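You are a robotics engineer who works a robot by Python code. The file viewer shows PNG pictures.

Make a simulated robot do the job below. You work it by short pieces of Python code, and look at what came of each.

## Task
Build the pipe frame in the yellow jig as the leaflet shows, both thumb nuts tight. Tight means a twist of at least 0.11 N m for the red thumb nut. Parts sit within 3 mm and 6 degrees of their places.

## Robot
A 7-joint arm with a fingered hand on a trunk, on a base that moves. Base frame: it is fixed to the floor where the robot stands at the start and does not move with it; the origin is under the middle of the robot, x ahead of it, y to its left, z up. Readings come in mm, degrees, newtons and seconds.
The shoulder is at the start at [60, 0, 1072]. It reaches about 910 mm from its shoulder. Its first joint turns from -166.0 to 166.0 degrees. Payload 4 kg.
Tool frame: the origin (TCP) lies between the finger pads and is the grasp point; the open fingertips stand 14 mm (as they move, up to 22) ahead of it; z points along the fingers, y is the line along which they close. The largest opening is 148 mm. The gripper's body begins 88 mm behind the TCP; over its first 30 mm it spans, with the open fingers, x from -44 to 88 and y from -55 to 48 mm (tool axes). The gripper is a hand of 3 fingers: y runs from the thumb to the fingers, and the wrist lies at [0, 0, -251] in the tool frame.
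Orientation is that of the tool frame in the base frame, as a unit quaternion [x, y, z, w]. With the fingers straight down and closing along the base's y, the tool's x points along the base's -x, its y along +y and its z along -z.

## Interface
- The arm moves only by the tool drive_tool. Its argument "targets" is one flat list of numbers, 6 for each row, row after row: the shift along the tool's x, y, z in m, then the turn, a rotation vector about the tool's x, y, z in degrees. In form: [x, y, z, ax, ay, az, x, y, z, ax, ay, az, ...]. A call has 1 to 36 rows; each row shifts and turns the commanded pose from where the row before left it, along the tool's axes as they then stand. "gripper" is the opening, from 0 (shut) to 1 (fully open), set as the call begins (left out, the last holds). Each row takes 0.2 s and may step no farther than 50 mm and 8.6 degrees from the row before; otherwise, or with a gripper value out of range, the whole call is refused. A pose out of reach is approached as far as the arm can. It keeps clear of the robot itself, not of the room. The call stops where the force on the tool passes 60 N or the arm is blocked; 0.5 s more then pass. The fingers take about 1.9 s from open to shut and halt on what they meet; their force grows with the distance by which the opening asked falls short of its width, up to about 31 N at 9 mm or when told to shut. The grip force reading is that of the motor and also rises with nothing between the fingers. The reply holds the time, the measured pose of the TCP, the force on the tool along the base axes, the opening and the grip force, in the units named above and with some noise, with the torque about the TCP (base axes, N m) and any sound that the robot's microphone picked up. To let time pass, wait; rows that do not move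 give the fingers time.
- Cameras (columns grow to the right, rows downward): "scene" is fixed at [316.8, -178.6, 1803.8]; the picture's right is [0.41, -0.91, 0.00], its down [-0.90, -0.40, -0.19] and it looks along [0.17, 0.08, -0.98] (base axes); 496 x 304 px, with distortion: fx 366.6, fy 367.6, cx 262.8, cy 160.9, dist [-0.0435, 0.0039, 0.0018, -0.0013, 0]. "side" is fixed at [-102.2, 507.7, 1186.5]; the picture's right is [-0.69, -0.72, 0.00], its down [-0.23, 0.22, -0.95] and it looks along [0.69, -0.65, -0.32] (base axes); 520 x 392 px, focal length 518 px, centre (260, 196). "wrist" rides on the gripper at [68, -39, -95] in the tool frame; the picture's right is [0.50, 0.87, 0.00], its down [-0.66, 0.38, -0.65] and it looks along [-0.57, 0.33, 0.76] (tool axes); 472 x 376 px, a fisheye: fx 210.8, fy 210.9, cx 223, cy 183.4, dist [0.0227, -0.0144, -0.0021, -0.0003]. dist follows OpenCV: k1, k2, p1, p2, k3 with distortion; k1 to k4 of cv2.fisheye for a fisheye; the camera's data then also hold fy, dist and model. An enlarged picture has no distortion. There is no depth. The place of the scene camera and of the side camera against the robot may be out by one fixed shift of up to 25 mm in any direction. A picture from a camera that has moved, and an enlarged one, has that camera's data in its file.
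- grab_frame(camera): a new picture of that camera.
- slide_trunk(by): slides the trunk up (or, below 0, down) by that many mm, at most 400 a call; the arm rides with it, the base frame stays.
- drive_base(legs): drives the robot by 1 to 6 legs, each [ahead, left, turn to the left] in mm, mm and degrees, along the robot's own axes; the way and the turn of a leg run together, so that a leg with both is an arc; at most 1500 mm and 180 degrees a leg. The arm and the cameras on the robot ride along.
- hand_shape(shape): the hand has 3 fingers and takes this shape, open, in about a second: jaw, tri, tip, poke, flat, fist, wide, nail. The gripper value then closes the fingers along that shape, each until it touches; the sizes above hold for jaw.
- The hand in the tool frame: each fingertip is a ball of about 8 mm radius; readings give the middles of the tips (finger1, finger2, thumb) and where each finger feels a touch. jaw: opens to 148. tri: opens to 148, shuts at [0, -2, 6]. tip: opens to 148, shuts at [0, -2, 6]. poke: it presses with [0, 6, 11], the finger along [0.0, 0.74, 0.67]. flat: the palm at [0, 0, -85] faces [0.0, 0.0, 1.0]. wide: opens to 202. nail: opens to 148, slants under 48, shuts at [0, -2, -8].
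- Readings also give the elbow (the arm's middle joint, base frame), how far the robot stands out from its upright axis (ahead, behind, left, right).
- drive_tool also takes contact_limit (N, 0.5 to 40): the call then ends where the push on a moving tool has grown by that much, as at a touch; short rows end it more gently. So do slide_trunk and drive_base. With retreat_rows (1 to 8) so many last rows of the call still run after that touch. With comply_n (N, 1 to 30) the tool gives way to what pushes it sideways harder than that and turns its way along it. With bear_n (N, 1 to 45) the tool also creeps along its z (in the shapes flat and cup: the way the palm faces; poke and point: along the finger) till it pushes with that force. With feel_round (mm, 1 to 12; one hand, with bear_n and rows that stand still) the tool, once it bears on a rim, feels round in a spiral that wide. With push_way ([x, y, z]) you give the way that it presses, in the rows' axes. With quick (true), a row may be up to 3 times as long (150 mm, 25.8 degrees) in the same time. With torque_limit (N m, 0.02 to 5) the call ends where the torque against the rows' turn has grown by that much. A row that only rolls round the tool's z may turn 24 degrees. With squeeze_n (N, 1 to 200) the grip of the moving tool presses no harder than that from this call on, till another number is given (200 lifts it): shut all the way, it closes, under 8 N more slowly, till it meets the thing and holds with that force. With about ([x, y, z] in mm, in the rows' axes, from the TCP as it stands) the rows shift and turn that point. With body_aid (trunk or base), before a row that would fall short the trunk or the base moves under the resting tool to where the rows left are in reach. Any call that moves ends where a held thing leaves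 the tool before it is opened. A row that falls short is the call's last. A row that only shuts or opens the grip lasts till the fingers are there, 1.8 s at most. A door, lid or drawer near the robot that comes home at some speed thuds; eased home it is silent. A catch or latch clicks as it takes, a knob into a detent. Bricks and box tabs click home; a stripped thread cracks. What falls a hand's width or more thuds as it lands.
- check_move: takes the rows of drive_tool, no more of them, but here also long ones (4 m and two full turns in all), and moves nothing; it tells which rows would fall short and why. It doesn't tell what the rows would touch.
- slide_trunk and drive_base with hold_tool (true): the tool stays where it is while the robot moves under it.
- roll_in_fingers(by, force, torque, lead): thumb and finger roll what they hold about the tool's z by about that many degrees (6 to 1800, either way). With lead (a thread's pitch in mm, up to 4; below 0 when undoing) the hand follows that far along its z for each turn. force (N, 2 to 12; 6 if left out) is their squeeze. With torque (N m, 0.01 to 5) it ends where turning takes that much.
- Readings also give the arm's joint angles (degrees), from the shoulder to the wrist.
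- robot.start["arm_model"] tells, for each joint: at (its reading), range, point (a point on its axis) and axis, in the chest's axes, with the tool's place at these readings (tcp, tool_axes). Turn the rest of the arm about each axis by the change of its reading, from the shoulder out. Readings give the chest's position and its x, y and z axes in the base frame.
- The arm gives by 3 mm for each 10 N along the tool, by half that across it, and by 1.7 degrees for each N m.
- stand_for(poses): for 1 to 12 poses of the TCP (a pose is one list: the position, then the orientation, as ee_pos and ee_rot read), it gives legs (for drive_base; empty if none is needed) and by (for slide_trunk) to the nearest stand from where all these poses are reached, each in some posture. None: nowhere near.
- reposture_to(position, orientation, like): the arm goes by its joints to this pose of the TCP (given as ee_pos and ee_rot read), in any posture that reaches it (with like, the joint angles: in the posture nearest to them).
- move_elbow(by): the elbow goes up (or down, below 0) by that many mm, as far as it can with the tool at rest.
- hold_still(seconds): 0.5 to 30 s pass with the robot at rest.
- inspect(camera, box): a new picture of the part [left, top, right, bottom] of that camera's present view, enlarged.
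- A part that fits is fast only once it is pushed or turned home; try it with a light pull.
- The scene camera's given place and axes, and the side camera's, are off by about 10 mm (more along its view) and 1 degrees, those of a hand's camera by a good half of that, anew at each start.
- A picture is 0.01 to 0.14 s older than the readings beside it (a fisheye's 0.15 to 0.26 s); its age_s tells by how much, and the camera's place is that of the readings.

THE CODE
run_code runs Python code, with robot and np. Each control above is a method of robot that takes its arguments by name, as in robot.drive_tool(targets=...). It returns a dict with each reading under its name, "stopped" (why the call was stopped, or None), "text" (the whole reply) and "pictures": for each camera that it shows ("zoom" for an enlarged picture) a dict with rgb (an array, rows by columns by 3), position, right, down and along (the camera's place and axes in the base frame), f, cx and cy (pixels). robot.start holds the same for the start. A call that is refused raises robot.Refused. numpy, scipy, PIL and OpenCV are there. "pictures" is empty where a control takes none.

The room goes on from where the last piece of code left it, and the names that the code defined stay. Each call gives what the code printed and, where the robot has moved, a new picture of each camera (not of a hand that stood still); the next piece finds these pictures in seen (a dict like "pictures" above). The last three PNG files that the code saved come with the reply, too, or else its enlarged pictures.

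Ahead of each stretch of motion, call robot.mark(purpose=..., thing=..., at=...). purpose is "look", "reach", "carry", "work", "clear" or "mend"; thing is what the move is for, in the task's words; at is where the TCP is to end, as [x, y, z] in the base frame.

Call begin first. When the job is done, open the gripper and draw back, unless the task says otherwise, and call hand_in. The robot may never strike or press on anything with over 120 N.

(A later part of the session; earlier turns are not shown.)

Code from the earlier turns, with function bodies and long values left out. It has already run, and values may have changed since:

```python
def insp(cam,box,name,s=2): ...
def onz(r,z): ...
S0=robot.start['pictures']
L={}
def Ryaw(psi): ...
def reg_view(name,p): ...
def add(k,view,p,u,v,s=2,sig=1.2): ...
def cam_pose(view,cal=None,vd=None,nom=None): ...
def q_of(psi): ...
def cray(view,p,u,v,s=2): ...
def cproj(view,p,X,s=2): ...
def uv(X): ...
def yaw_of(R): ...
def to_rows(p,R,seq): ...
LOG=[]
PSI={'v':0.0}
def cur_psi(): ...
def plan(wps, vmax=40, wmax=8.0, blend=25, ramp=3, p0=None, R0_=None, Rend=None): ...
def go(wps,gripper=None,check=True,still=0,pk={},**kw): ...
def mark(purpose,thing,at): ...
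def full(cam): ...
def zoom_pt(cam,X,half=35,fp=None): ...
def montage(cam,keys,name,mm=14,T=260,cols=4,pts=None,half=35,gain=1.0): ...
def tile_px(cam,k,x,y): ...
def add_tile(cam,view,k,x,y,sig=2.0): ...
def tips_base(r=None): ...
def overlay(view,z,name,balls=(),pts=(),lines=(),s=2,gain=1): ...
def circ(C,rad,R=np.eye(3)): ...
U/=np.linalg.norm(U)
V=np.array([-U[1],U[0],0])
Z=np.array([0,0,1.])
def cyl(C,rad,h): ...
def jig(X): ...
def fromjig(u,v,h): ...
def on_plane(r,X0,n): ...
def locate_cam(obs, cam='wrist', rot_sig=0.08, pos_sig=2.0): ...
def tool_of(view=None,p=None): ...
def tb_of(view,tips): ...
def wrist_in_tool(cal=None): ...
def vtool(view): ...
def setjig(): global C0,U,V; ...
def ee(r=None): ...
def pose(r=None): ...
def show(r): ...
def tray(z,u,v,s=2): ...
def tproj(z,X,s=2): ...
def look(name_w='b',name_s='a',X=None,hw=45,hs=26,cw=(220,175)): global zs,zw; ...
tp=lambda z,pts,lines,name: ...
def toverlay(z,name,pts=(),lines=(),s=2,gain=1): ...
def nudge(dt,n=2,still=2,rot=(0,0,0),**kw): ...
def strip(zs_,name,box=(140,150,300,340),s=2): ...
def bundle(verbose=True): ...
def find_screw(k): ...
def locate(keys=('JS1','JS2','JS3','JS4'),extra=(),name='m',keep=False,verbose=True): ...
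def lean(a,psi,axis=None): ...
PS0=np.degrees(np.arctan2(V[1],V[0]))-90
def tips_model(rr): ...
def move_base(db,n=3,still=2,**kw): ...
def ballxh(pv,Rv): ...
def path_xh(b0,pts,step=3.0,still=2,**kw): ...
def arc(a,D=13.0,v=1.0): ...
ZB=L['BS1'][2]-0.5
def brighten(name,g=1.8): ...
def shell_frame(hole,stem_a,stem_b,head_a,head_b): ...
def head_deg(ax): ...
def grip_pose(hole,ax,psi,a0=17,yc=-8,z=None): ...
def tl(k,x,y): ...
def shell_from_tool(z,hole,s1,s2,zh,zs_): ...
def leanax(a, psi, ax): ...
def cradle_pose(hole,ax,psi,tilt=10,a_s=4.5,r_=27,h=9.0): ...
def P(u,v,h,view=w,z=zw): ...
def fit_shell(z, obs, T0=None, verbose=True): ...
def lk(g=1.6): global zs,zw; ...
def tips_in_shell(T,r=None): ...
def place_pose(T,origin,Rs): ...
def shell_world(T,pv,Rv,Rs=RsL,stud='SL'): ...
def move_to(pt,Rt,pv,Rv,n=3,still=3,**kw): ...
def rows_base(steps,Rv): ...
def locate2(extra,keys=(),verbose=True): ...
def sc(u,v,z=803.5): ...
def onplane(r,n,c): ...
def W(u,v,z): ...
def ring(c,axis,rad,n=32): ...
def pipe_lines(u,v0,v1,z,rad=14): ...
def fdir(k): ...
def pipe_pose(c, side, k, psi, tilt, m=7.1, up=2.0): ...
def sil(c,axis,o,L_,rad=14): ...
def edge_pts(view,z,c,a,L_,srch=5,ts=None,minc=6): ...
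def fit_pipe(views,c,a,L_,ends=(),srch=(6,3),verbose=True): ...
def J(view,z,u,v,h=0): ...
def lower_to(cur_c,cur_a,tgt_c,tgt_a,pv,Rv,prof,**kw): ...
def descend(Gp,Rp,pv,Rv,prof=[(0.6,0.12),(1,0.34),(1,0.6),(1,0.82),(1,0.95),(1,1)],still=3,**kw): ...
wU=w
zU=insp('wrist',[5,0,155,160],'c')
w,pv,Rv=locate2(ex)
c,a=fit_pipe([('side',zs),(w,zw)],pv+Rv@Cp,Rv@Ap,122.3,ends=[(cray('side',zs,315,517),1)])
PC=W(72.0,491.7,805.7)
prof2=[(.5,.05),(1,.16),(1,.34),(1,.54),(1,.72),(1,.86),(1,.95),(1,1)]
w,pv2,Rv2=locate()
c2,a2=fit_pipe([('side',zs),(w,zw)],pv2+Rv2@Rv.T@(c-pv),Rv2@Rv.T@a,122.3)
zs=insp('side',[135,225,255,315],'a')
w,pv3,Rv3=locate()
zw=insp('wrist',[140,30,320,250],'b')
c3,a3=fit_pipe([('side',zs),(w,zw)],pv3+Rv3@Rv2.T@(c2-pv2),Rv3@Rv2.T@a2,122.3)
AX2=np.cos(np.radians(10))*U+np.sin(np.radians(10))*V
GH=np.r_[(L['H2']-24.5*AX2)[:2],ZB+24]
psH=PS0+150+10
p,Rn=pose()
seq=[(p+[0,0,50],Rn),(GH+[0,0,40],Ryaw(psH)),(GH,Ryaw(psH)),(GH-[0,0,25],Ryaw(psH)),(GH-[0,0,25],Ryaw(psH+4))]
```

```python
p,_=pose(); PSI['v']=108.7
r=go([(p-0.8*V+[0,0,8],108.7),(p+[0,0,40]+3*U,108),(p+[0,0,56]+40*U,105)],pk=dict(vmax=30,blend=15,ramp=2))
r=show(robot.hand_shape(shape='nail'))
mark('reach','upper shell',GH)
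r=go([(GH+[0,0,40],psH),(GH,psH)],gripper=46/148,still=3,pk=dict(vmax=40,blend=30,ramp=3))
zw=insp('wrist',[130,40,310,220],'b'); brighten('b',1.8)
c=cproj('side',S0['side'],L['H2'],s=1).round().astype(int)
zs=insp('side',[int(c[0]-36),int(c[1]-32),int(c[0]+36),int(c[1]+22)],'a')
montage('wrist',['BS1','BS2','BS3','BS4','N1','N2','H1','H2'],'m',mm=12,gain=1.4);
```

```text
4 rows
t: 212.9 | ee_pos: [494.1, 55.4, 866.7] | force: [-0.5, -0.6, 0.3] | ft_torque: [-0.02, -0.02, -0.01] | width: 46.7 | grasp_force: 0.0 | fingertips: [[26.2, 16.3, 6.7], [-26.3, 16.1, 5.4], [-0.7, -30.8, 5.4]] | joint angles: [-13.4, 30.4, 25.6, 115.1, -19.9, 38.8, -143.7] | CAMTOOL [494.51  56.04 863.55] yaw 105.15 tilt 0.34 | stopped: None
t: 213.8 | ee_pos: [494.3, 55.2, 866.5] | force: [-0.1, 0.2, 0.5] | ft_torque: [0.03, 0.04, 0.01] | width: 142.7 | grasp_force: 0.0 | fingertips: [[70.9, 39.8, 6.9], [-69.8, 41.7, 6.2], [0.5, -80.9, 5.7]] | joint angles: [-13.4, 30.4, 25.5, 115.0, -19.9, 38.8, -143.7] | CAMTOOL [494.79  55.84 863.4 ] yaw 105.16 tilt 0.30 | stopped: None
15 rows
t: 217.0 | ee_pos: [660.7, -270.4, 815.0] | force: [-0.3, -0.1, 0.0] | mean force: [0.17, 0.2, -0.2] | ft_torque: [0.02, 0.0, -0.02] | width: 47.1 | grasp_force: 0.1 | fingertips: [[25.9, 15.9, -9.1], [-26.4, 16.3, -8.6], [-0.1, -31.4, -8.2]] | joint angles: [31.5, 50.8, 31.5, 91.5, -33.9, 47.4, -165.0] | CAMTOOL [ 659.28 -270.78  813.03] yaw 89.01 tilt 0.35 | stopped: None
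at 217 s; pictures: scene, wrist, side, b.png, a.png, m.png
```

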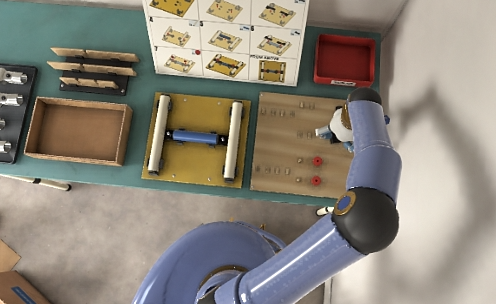

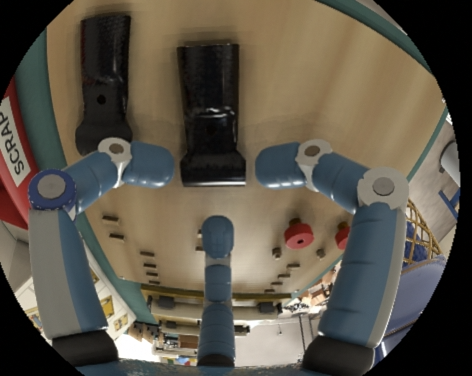

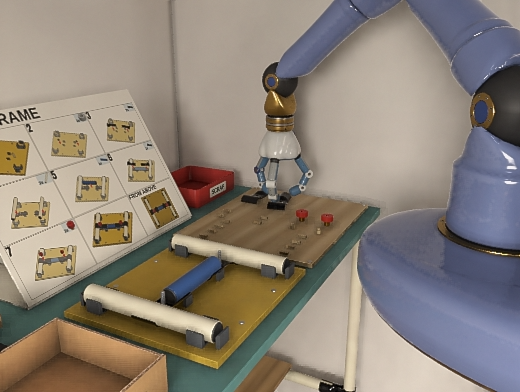

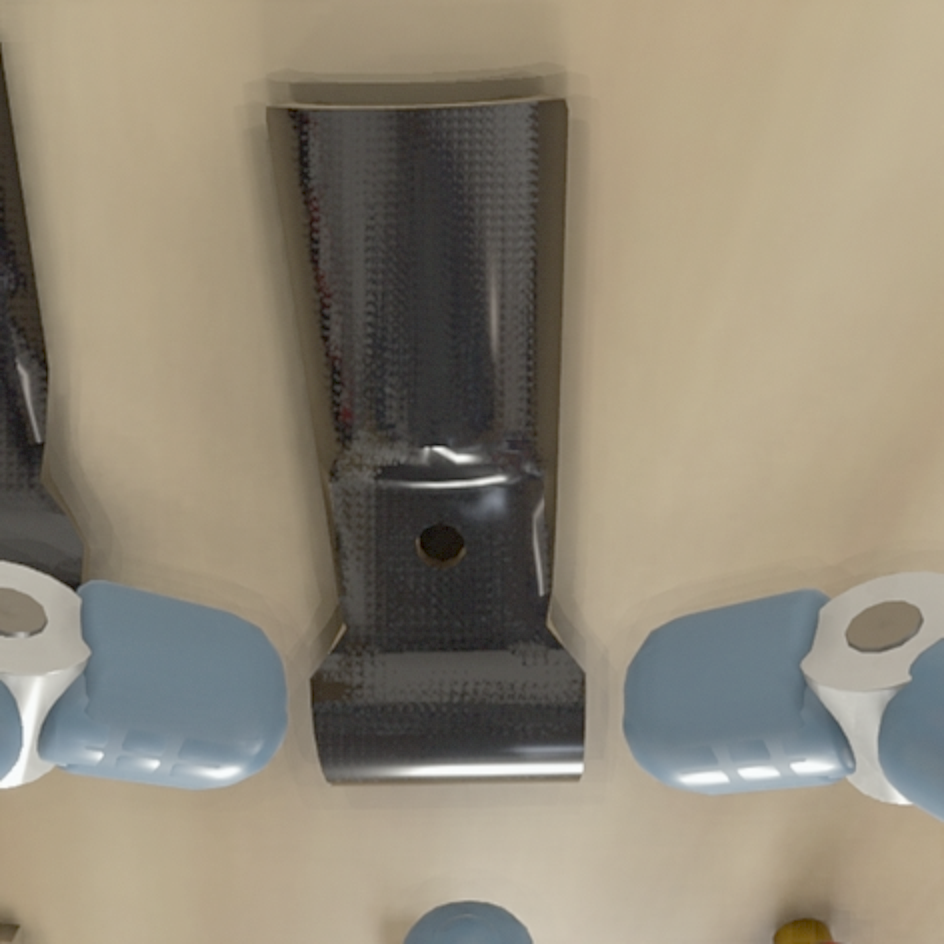

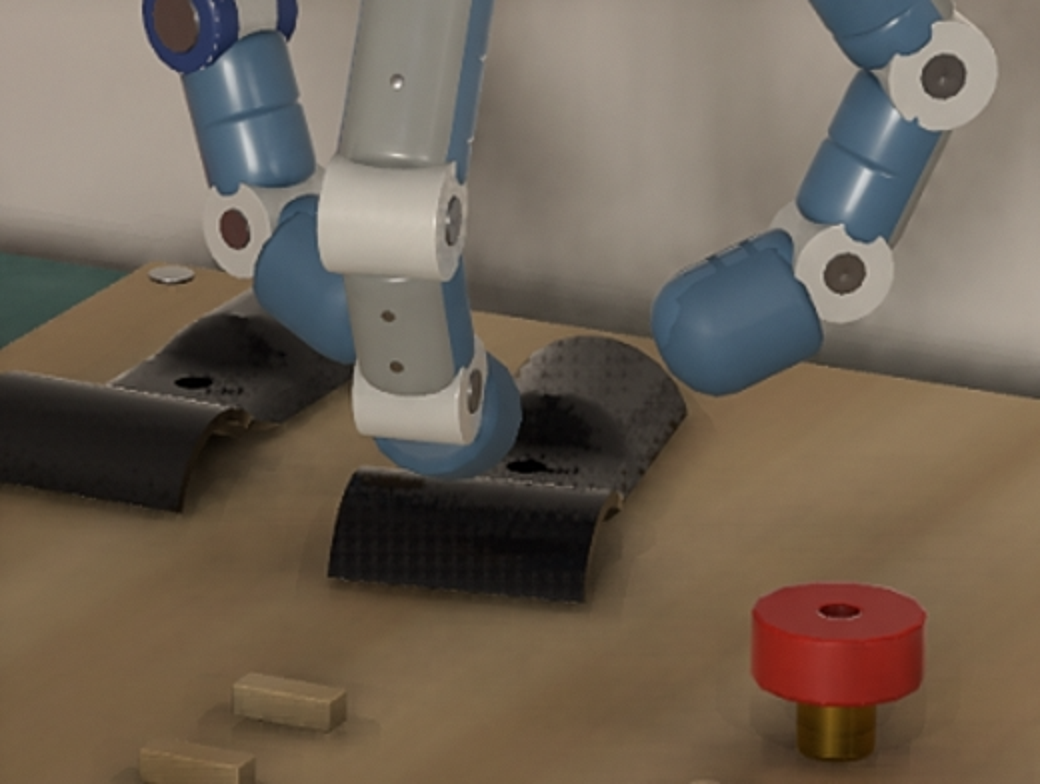

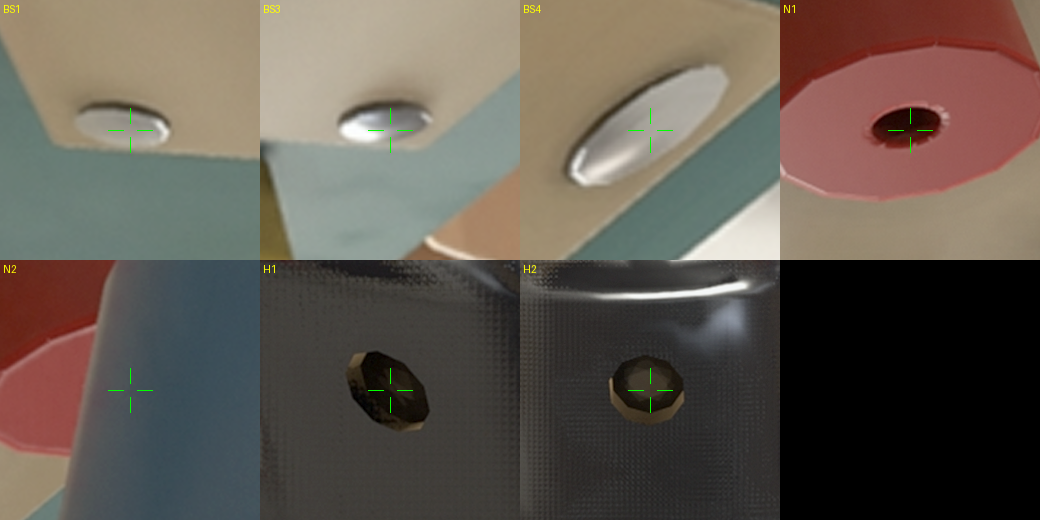

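```python
print(r['text']); print('elbow uvz',uv(np.array(r['elbow'])))
ex=[tl('BS1',123,126),tl('BS3',125,124),tl('BS4',128,127),tl('N1',127,127),tl('H1',128,131),tl('H2',127,130)]
w,pv,Rv=locate2(ex)
hole=P(441,545,5.2,w,zw); e1,e2=P(266,107,0.8,w,zw),P(567,99,0.8,w,zw); t1,t2=P(312,679,9.1,w,zw),P(585,674,9.1,w,zw); n1,n2=P(345,625,5.2,w,zw),P(547,622,5.2,w,zw)
g1,g2=onz(cray('side',zs,329,576),ZB+0.8),onz(cray('side',zs,586,601),ZB+0.8)
ax=(e1+e2)/2-hole; ax[2]=0; ax/=np.linalg.norm(ax); lt=np.cross(Z,ax); print('heading',head_deg(ax),head_deg(np.cross(g1-g2,Z)),head_deg(np.cross(e1-e2,Z)),uv(hole))
for n_,X in dict(e1=e1,e2=e2,t1=t1,t2=t2,n1=n1,n2=n2,g1=g1,g2=g2).items(): print(n_,np.round([(X-hole)@ax,(X-hole)@lt],1))
zf=insp('scene',[250,40,496,304],'c')
```

```text
t: 217.0
ee_pos: [660.7, -270.4, 815.0]
ee_rot: [-0.701, 0.713, -0.003, -0.002]
force: [-0.3, -0.1, 0.0]
mean force: [0.17, 0.2, -0.2]
ft_torque: [0.02, 0.0, -0.02]
width: 47.1
grasp_force: 0.1
shape: nail
fingertips: [[25.9, 15.9, -9.1], [-26.4, 16.3, -8.6], [-0.1, -31.4, -8.2]]
joint angles: [31.5, 50.8, 31.5, 91.5, -33.9, 47.4, -165.0]
elbow: [403.5, -309.4, 1261.6]
joints allow a turn about the tool's z of: [360.0, -20.0]
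trunk travel left (down, up): [-508.0, 82.0]
robot x, y, heading: [94.4, -178.6, -0.1]
stands out: [644.0, 328.0, 326.0, 315.0]
chest position: [93.9, -179.6, 1071.9]
chest axes: [[1.0, -0.0001, -0.0001], [0.0001, 1.0, 0.0], [0.0001, 0.0, 1.0]]
elbow uvz [ 424.27  280.24 1261.6 ]
w53 ['BS1', 'BS3', 'BS4', 'N1', 'H1', 'H2'] d [-0.11 -0.22  0.03  0.07 -0.02 -0.03] cost 2.4 tool [ 659.09 -270.92  813.15] yaw 89.00
heading 10.858481584894019 11.129382133349527 10.857774199878166 [492.5  540.73 792.86]
e1 [46.4 15.3]
e2 [ 46.4 -15.3]
t1 [-18.5  19.5]
t2 [-18.5 -19.7]
n1 [-12.   14.3]
n2 [-12.1 -14.3]
g1 [-44.8  19.6]
g2 [-44.6 -20.5]
at 217 s; pictures: c.png
```

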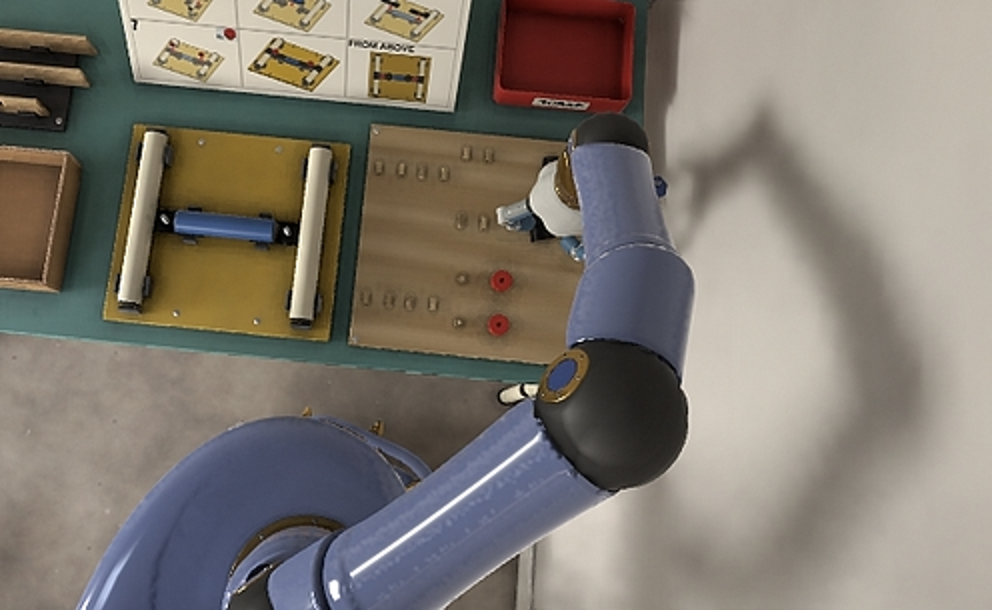

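```python
H2=hole.copy(); AX2=ax.copy(); psH=PS0+150+head_deg(ax)
G2=np.r_[(H2-24.0*AX2)[:2],ZB+2.5]
mark('reach','upper shell',G2)
r=descend(G2,Ryaw(psH),pv,Rv,gripper=42.5/148,contact_limit=3)
def lk2(X,g=1.8):
    global zw,zs
    zw=insp('wrist',[130,50,310,230],'b'); brighten('b',g)
    c=cproj('side',S0['side'],X,s=1).round().astype(int)
    zs=insp('side',[int(c[0]-32),int(c[1]-26),int(c[0]+32),int(c[1]+22)],'a'); brighten('a',1.3)
lk2(H2-15*AX2)
montage('wrist',['BS1','BS3','BS4','N1','H1','H2'],'m',mm=12,gain=1.4);
```

```text
t: 219.0 | ee_pos: [660.8, -266.2, 792.9] | force: [1.0, -0.4, 0.8] | mean force: [-0.05, -0.54, 1.14] | ft_torque: [0.03, -0.06, -0.01] | width: 42.2 | grasp_force: 0.1 | fingertips: [[25.0, 14.7, -8.3], [-24.5, 14.9, -8.3], [-0.3, -28.3, -7.8]] | touch: [-, -, [-2.7, -50.9, -6.2]] | joint angles: [30.9, 53.3, 30.8, 91.3, -34.9, 45.0, -164.9] | CAMTOOL [ 660.98 -266.68  791.46] yaw 89.81 tilt 0.53 | stopped: None
at 219 s; pictures: scene, wrist, side, b.png, a.png, m.png
```

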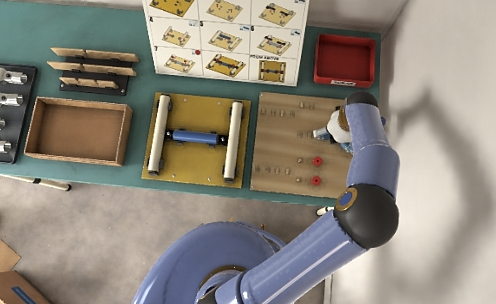

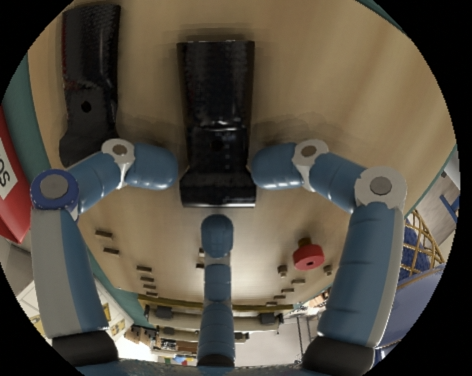

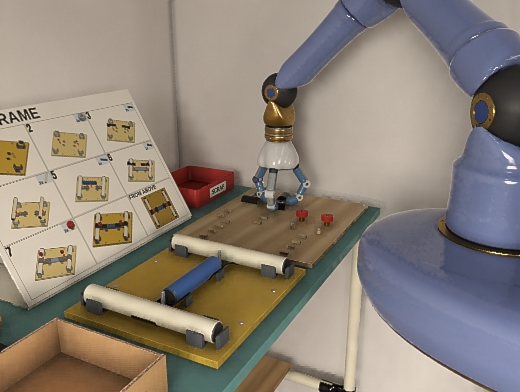

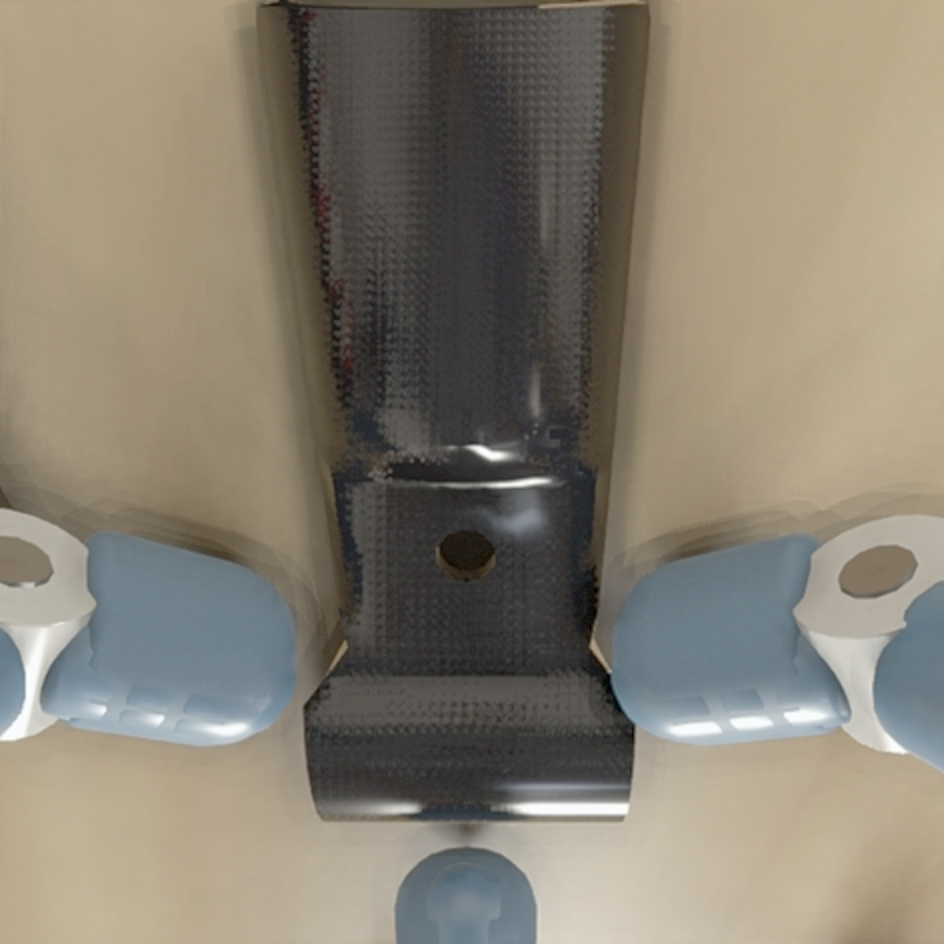

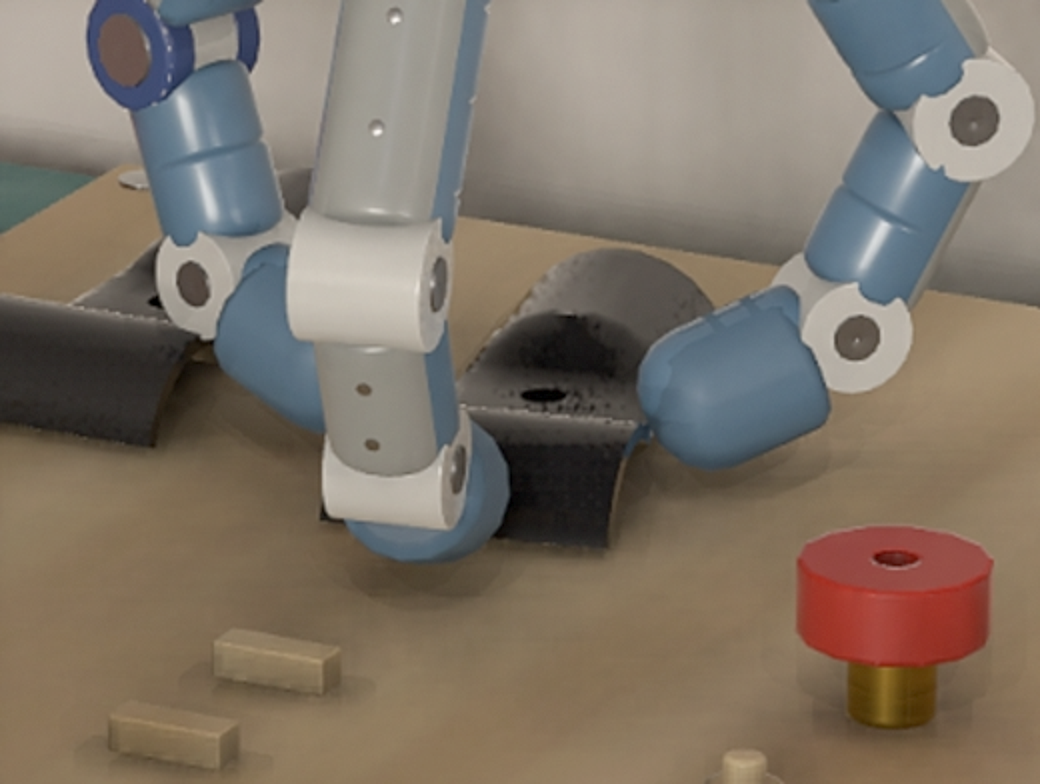

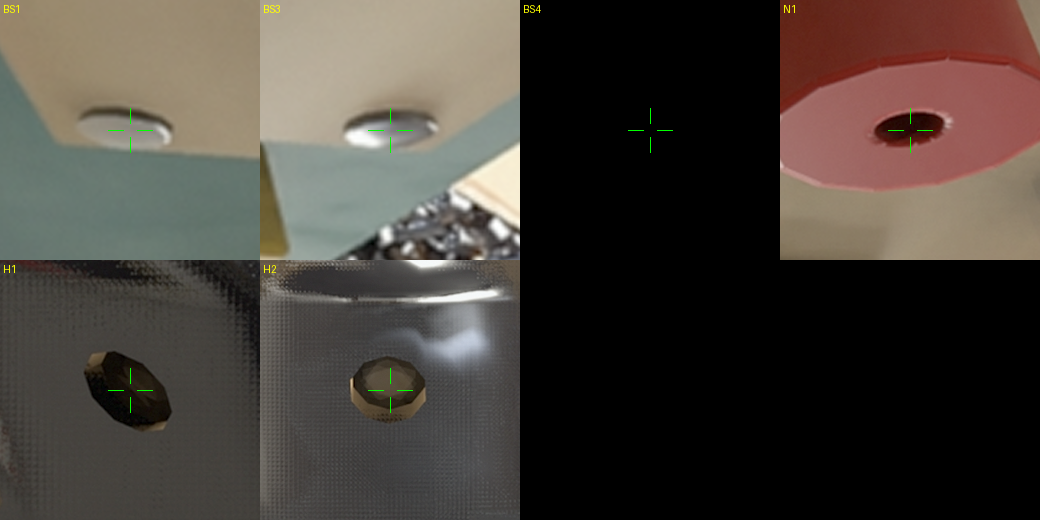

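```python
ex=[tl('BS1',126,129),tl('BS3',131,130),tl('N1',130,128),tl('H1',128,131),tl('H2',128,130)]
w,pv,Rv=locate2(ex)
lt=np.cross(Z,AX2)
def insh(X,H=None,ax=None):
    H=H2 if H is None else H; ax=AX2 if ax is None else ax
    return np.round([(X-H)@ax,(X-H)@np.cross(Z,ax),X[2]-ZB],1)
print('tcp',insh(pv),'yaw err',yaw_of(Rv)-psH)
for t in r['fingertips']: print(insh(pv+Rv@np.array(t)))
Xc=pv+Rv@np.array([-2.7,-50.9,-6.2]); print('touch',uv(Xc),uv(L['H1']))
zq=insp('wrist',[50,90,190,210],'c'); brighten('c',1.8)
```

```text
w54 ['BS1', 'BS3', 'N1', 'H1', 'H2'] d [-0.12 -0.08 -0.    0.01  0.   -0.04] cost 1.6 tool [ 660.85 -266.74  791.47] yaw 89.78
tcp [-24.6   1.3   3.8] yaw err -0.17770452117764535
[-10.4 -24.   11.9]
[-53.3   0.7  12.2]
[-10.7  25.9  11.8]
touch [482.35 586.28 798.01] [505.35 605.99 792.95]
at 219 s; pictures: c.png
```

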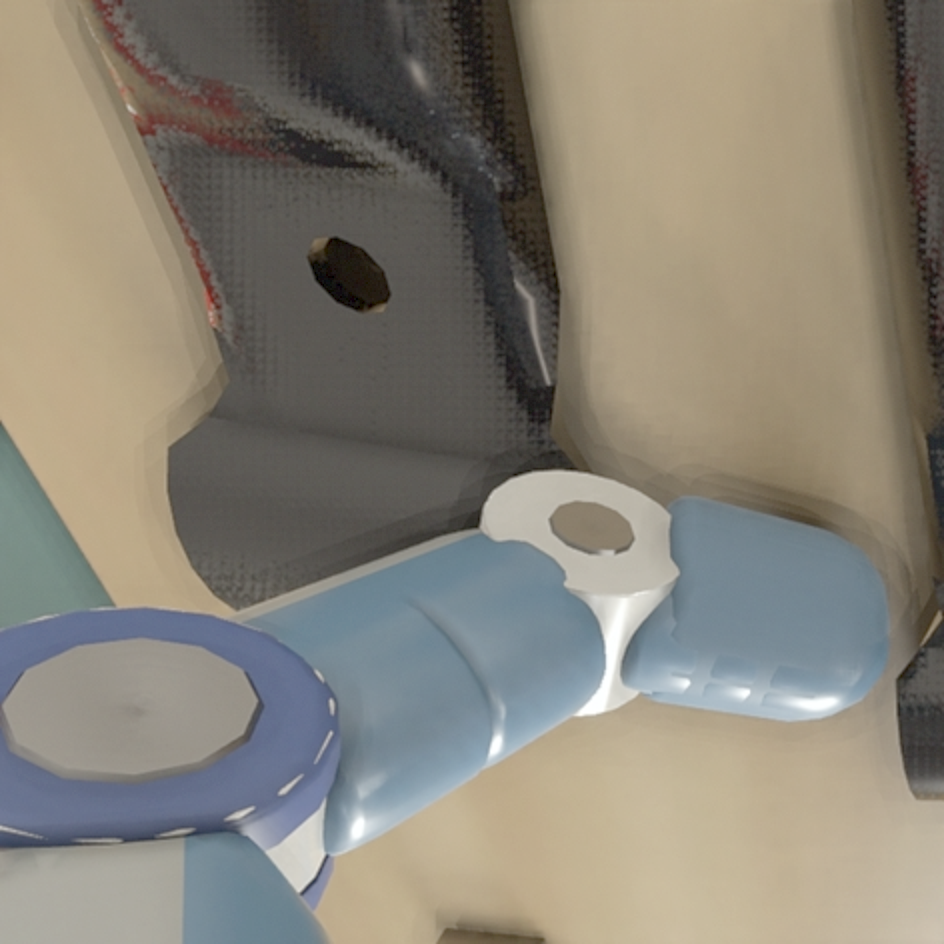

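```python
c=cproj('side',S0['side'],L['H1'],s=1).round().astype(int)
zs1=insp('side',[int(c[0]-30),int(c[1]-20),int(c[0]+22),int(c[1]+19)],'a')
def shell_wire(o,R):
    # upper-shell frame: a along stem, lat, h up from the rim plane
    f=lambda a,l,h:o+R@np.array([a,l,h]); ln=[]
    th=np.linspace(-1.235,1.235,15)
    ln.append([f(46.4,16.4*np.sin(t),-4.6+16.4*np.cos(t)) for t in th])
    for s in (1,-1):
        ln.append([f(46.4,s*15.4,.8),f(-8.4,s*15.4,.8)])
        ln.append([f(-29.3+16.4*np.sin(t),s*19.7,-4.6+16.4*np.cos(t)) for t in np.linspace(-1.235,0.72,12)]+[f(-12,s*14.3,5.2)])
    ln.append([f(-44.7,-19.7,.8),f(-44.7,19.7,.8)])
    ln.append([f(3.25*np.cos(t),3.25*np.sin(t),5.2) for t in np.linspace(0,2*np.pi,20)])
    return ln
def frame(ax): return np.column_stack([ax,np.cross(Z,ax),Z])
def axh(d): return np.cos(np.radians(d))*U+np.sin(np.radians(d))*V
AX1=axh(0)
ln=shell_wire(np.r_[L['H1'][:2],ZB],frame(AX1))+shell_wire(np.r_[H2[:2],ZB],frame(AX2))
overlay('side',zs1,'a',lines=ln,gain=1.3); overlay(wU,zU,'b',lines=ln,gain=1.8)
zq=insp('wrist',[45,0,150,170],'c'); overlay(w,zq,'c',lines=ln,gain=1.8)
```

```text
at 219 s; pictures: a.png, b.png, c.png
```

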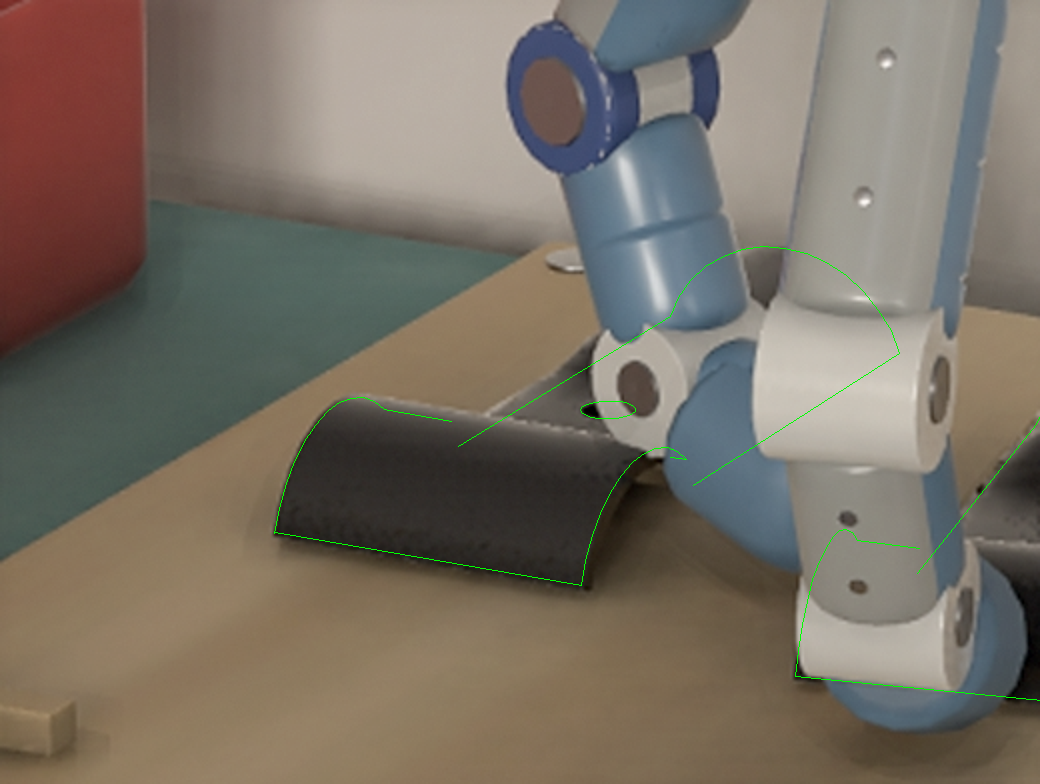

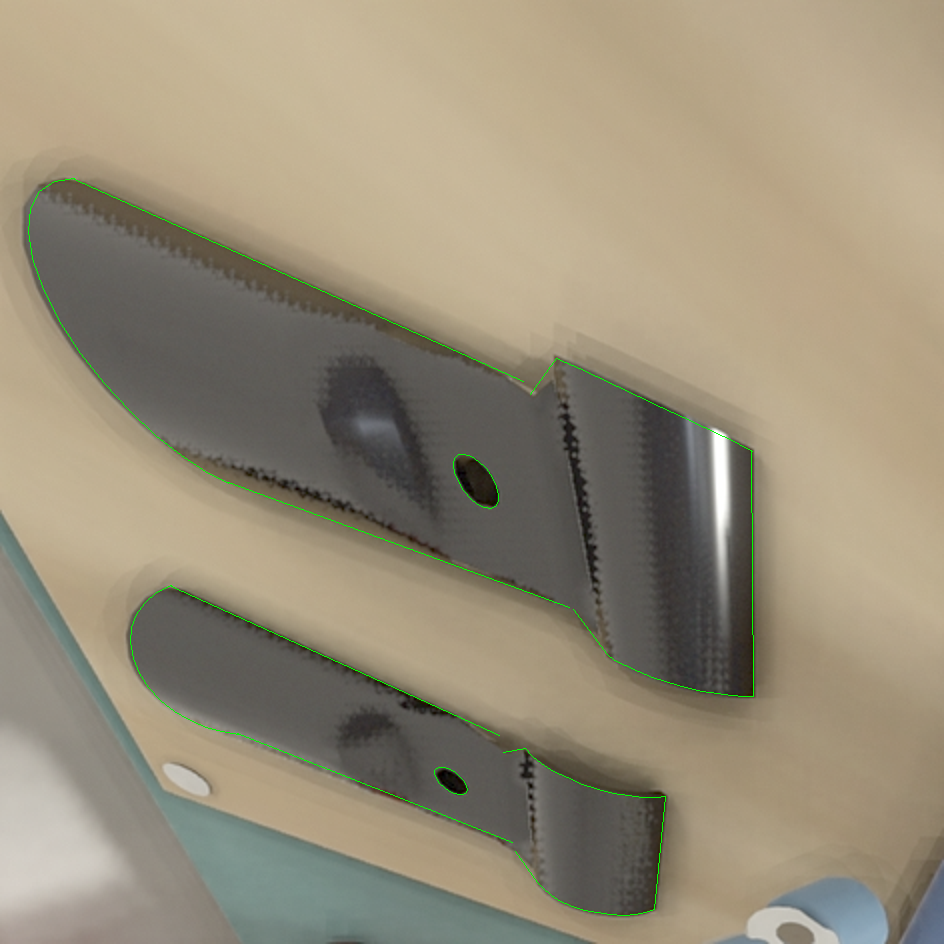

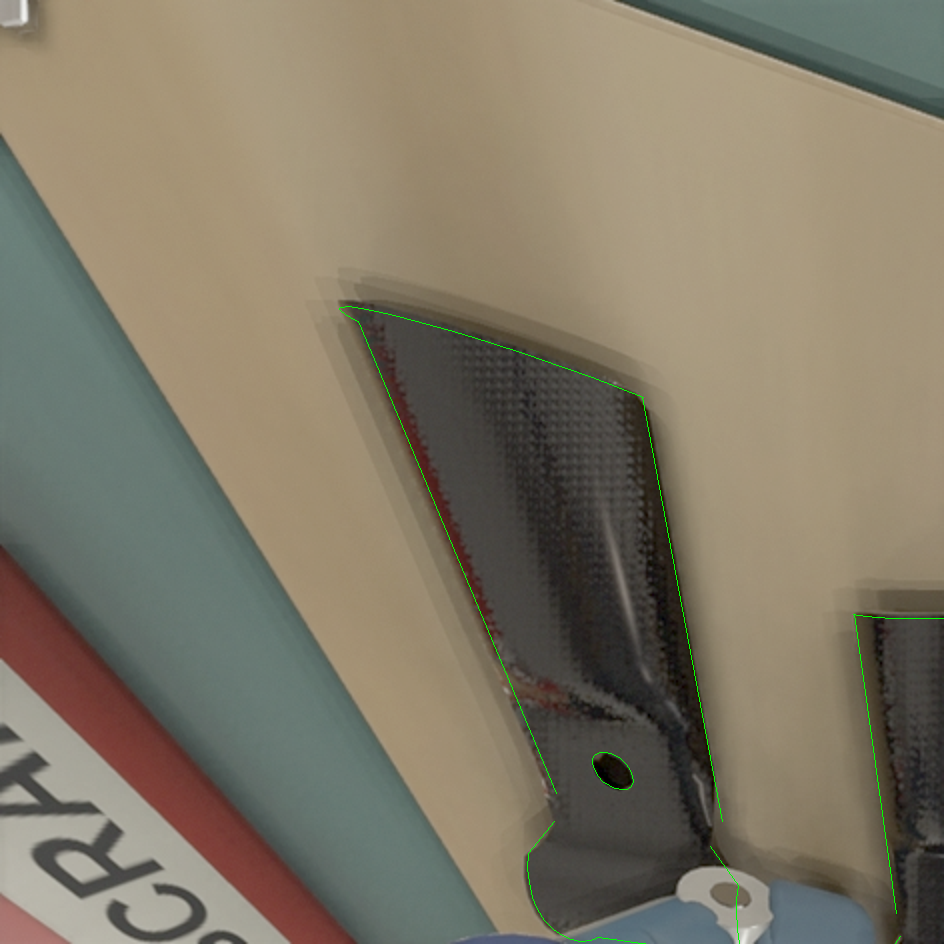

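```python
print(uv(onz(cray('side',zs1,100,308),779.4)),uv(onz(cray('side',zs1,10,355),779.4)))
zb=insp('side',[165,150,265,225],'a')
print(uv(onz(cray('scene',zf,510,110),779.4)),uv(onz(cray('scene',zf,620,114),779.4)))
for h in (40,50,60): print(h,uv(onz(cray('scene',zf,510,93),779.4+h)),uv(onz(cray('scene',zf,620,99),779.4+h)))
G1=np.r_[(L['H1']-24*AX1)[:2],ZB]; R1=Ryaw(PS0+150)
K=G1+R1@np.array([0,-75,-45]); print('knuckle',uv(K))
overlay('side',zb,'a',balls=[(K,10)])
```

```text
[547.4  698.93 779.4 ] [526.24 699.48 779.4 ]
[415.67 691.11 779.4 ] [559.99 699.61 779.4 ]
40 [408.77 696.51 819.4 ] [548.14 702.01 819.4 ]
50 [407.42 691.91 829.4 ] [545.38 697.35 829.4 ]
60 [406.08 687.31 839.4 ] [542.62 692.7  839.4 ]
knuckle [518.82 670.96 832.66]
at 219 s; pictures: a.png
```

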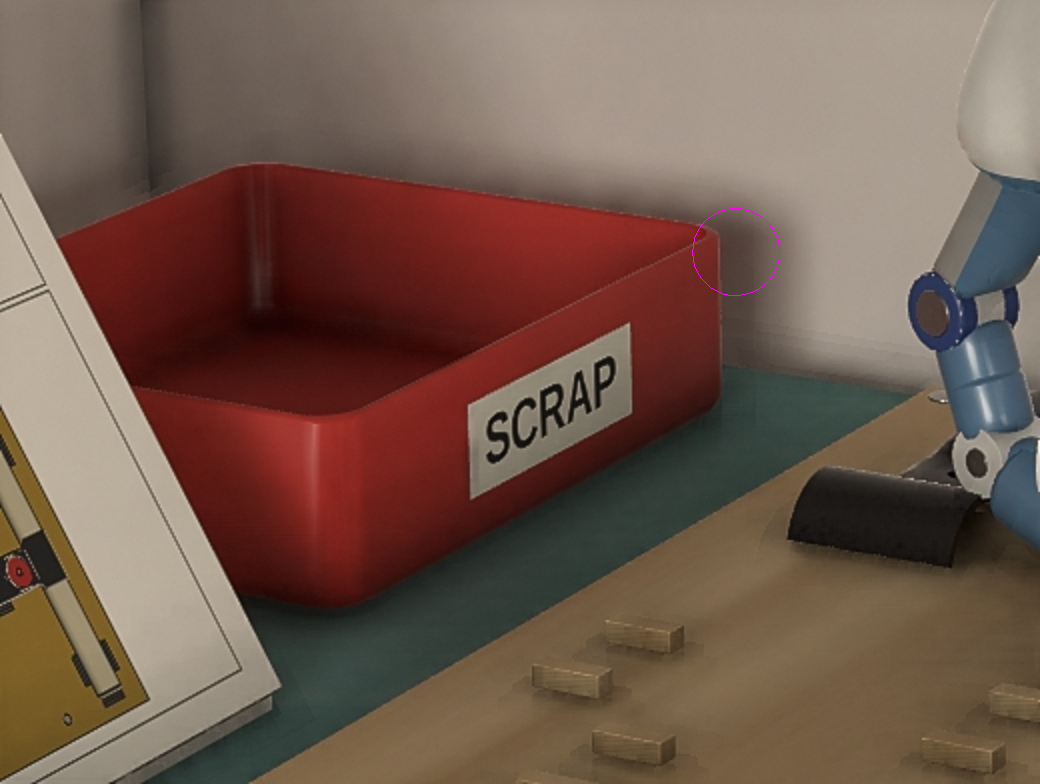

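```python
p,_=pose(); PSI['v']=89.8; ps1=PS0+150
Gh=G1+[0,0,11]
mark('reach','upper shell',Gh)
r=go([(p+[0,0,17],89.5),(G1+[0,0,21],ps1),(Gh,ps1)],still=3,pk=dict(vmax=22,blend=10,ramp=2))
lk2(L['H1']-15*AX1)
montage('wrist',['BS1','BS3','N1','H1','H2'],'m',mm=12,gain=1.4);
```

```text
9 rows
t: 220.9 | ee_pos: [729.3, -257.0, 798.6] | force: [-0.3, -0.6, 0.2] | mean force: [-0.3, 0.23, -0.32] | ft_torque: [0.01, 0.0, -0.01] | width: 42.3 | grasp_force: 0.0 | fingertips: [[25.0, 14.7, -8.3], [-24.5, 14.9, -8.3], [0.3, -30.1, -7.4]] | joint angles: [23.3, 61.6, 29.2, 70.2, -31.6, 56.2, -158.7] | CAMTOOL [ 730.04 -254.75  796.85] yaw 79.20 tilt 0.38 | stopped: None
at 221 s; pictures: scene, wrist, side, b.png, a.png, m.png
```

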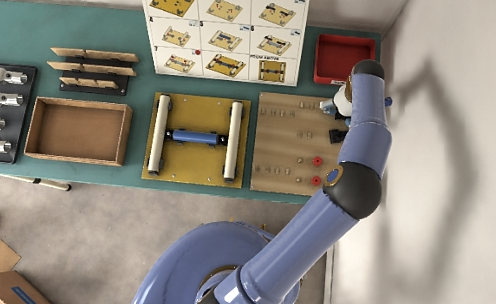

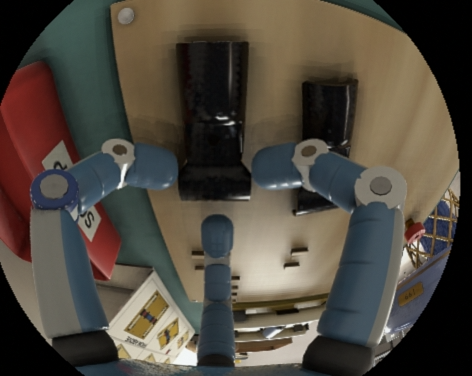

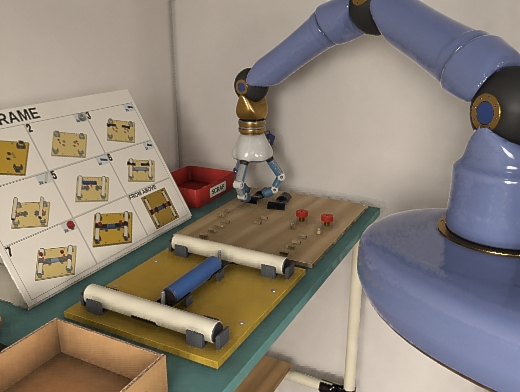

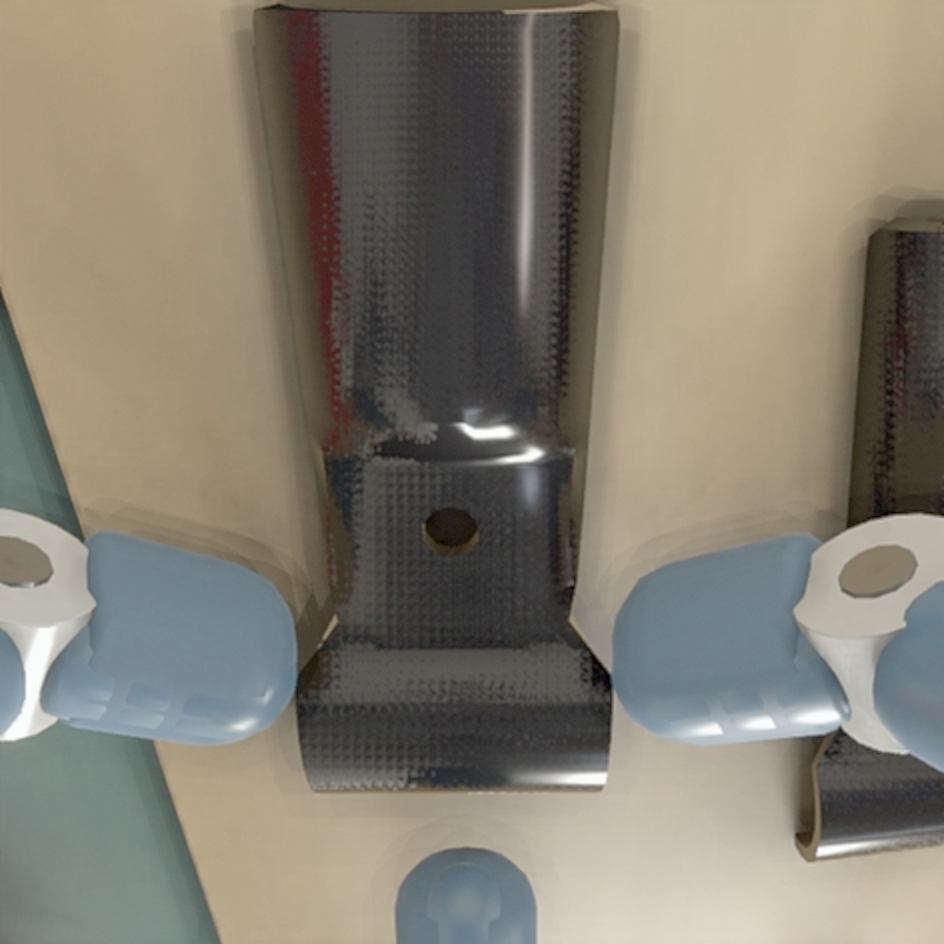

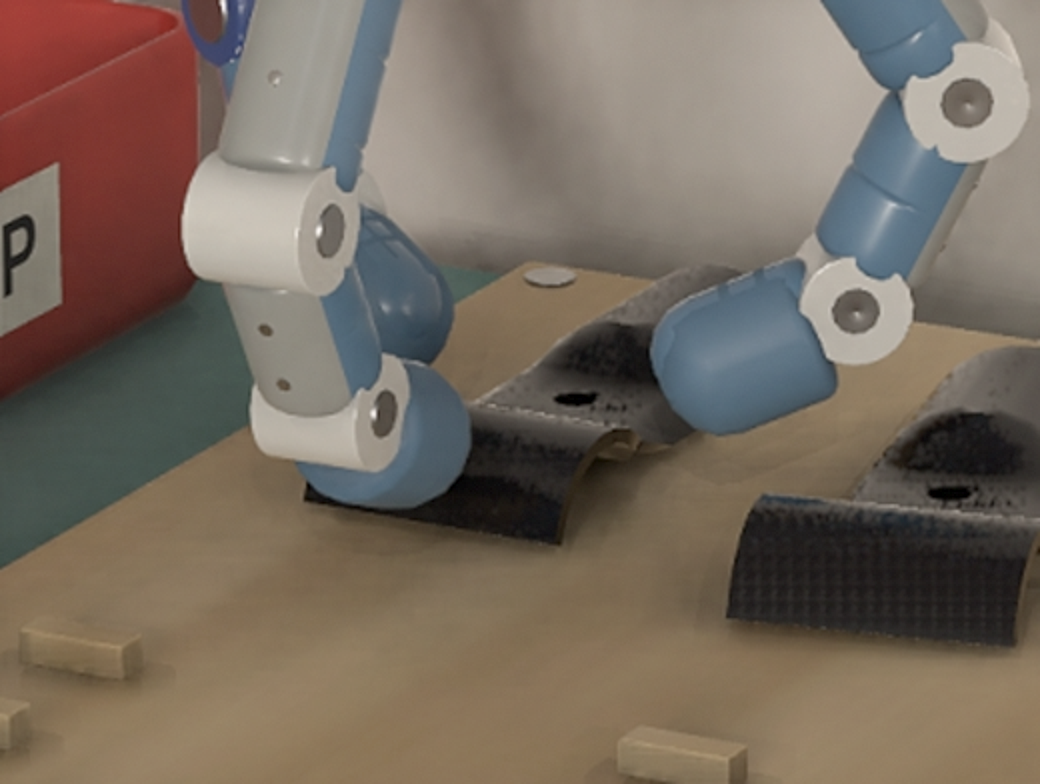

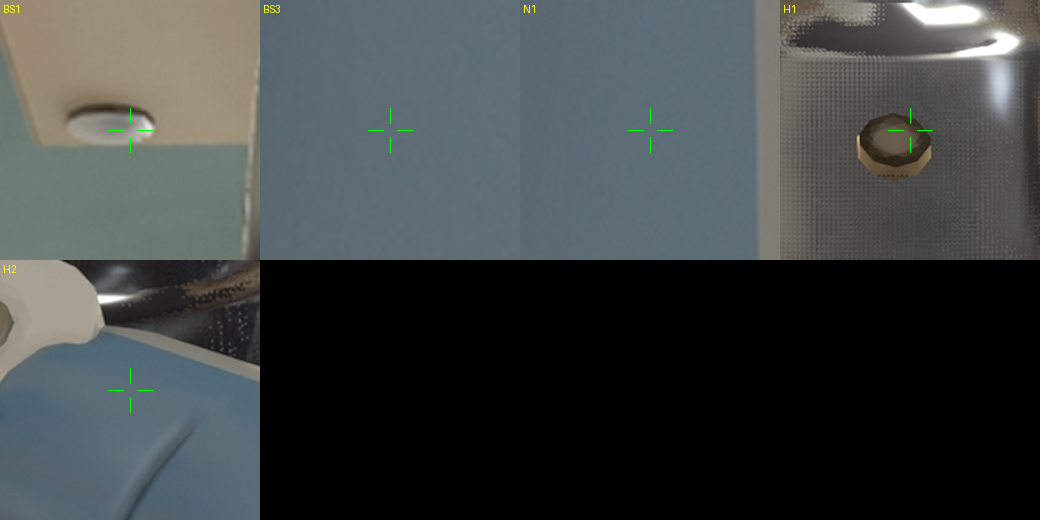

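```python
ex=[tl('BS1',110,126),tl('H1',115,147)]
w,pv,Rv=locate(keys=('BS2',),extra=ex)
H1=L['H1'].copy()
print('tcp',insh(pv,H1,AX1),'yaw err',yaw_of(Rv)-ps1)
for t in r['fingertips']: print(insh(pv+Rv@np.array(t),H1,AX1))
overlay(w,zw,'b',lines=ln,gain=1.8)
```

```text
w55 ['BS2', 'BS1', 'H1'] d [-0.49 -2.12 -0.22  0.17 -0.12  0.07] cost 2.6 tool [ 729.24 -256.7   796.85] yaw 79.33
tcp [-24.4  -0.7   9.2] yaw err 0.2323632587131499
[-10.  -25.8  17.6]
[-53.1  -1.4  17.4]
[-9.3 25.4 16.5]
at 221 s; pictures: b.png
```

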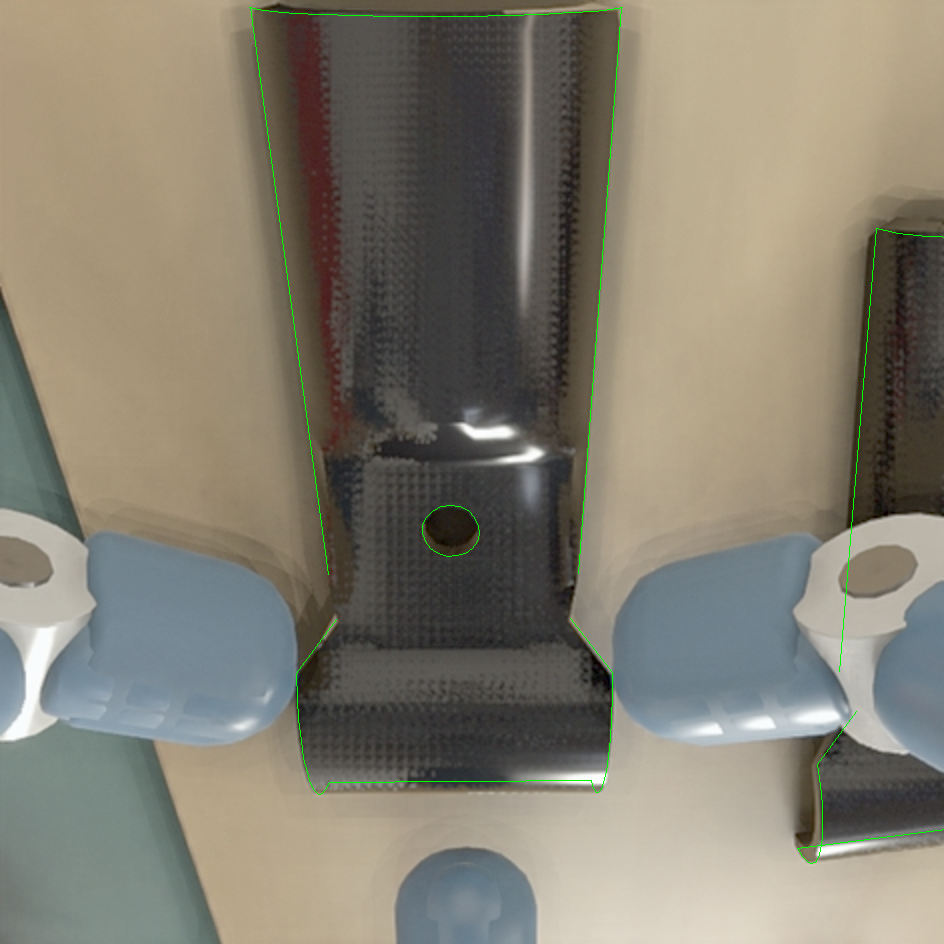

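```python
mark('reach','upper shell',G1)
r=show(robot.drive_tool(targets=rows_base([0.6*V+0.3*U+[0,0,-2.5],[0,0,-2.5],[0,0,-1.5]],Rv)))
r=show(robot.drive_tool(targets=[0.0]*6*5,bear_n=3))
lk2(L['H1']-15*AX1)
```

```text
t: 221.8 | ee_pos: [730.0, -257.2, 792.6] | force: [0.7, -0.5, -0.9] | ft_torque: [-0.02, -0.06, -0.04] | width: 42.3 | grasp_force: 0.1 | fingertips: [[25.0, 14.7, -8.3], [-24.5, 14.9, -8.3], [0.3, -30.1, -7.4]] | joint angles: [23.2, 62.2, 29.0, 70.0, -31.8, 55.8, -158.7] | CAMTOOL [ 730.1  -257.26  790.43] yaw 79.25 tilt 0.48 | stopped: None
t: 223.1 | ee_pos: [730.8, -257.2, 787.6] | force: [0.2, -0.1, 0.5] | mean force: [0.04, -0.01, -0.16] | ft_torque: [0.01, 0.01, 0.05] | width: 42.2 | grasp_force: 0.1 | fingertips: [[25.0, 14.7, -8.3], [-24.5, 14.9, -8.3], [0.3, -30.1, -7.4]] | touch: [-, [-23.7, 7.7, 0.4], -] | joint angles: [23.0, 62.8, 28.8, 69.7, -32.0, 55.4, -158.6] | CAMTOOL [ 730.   -255.7   785.55] yaw 79.15 tilt 0.49 | stopped: None
at 223 s; pictures: scene, wrist, side, b.png, a.png
```

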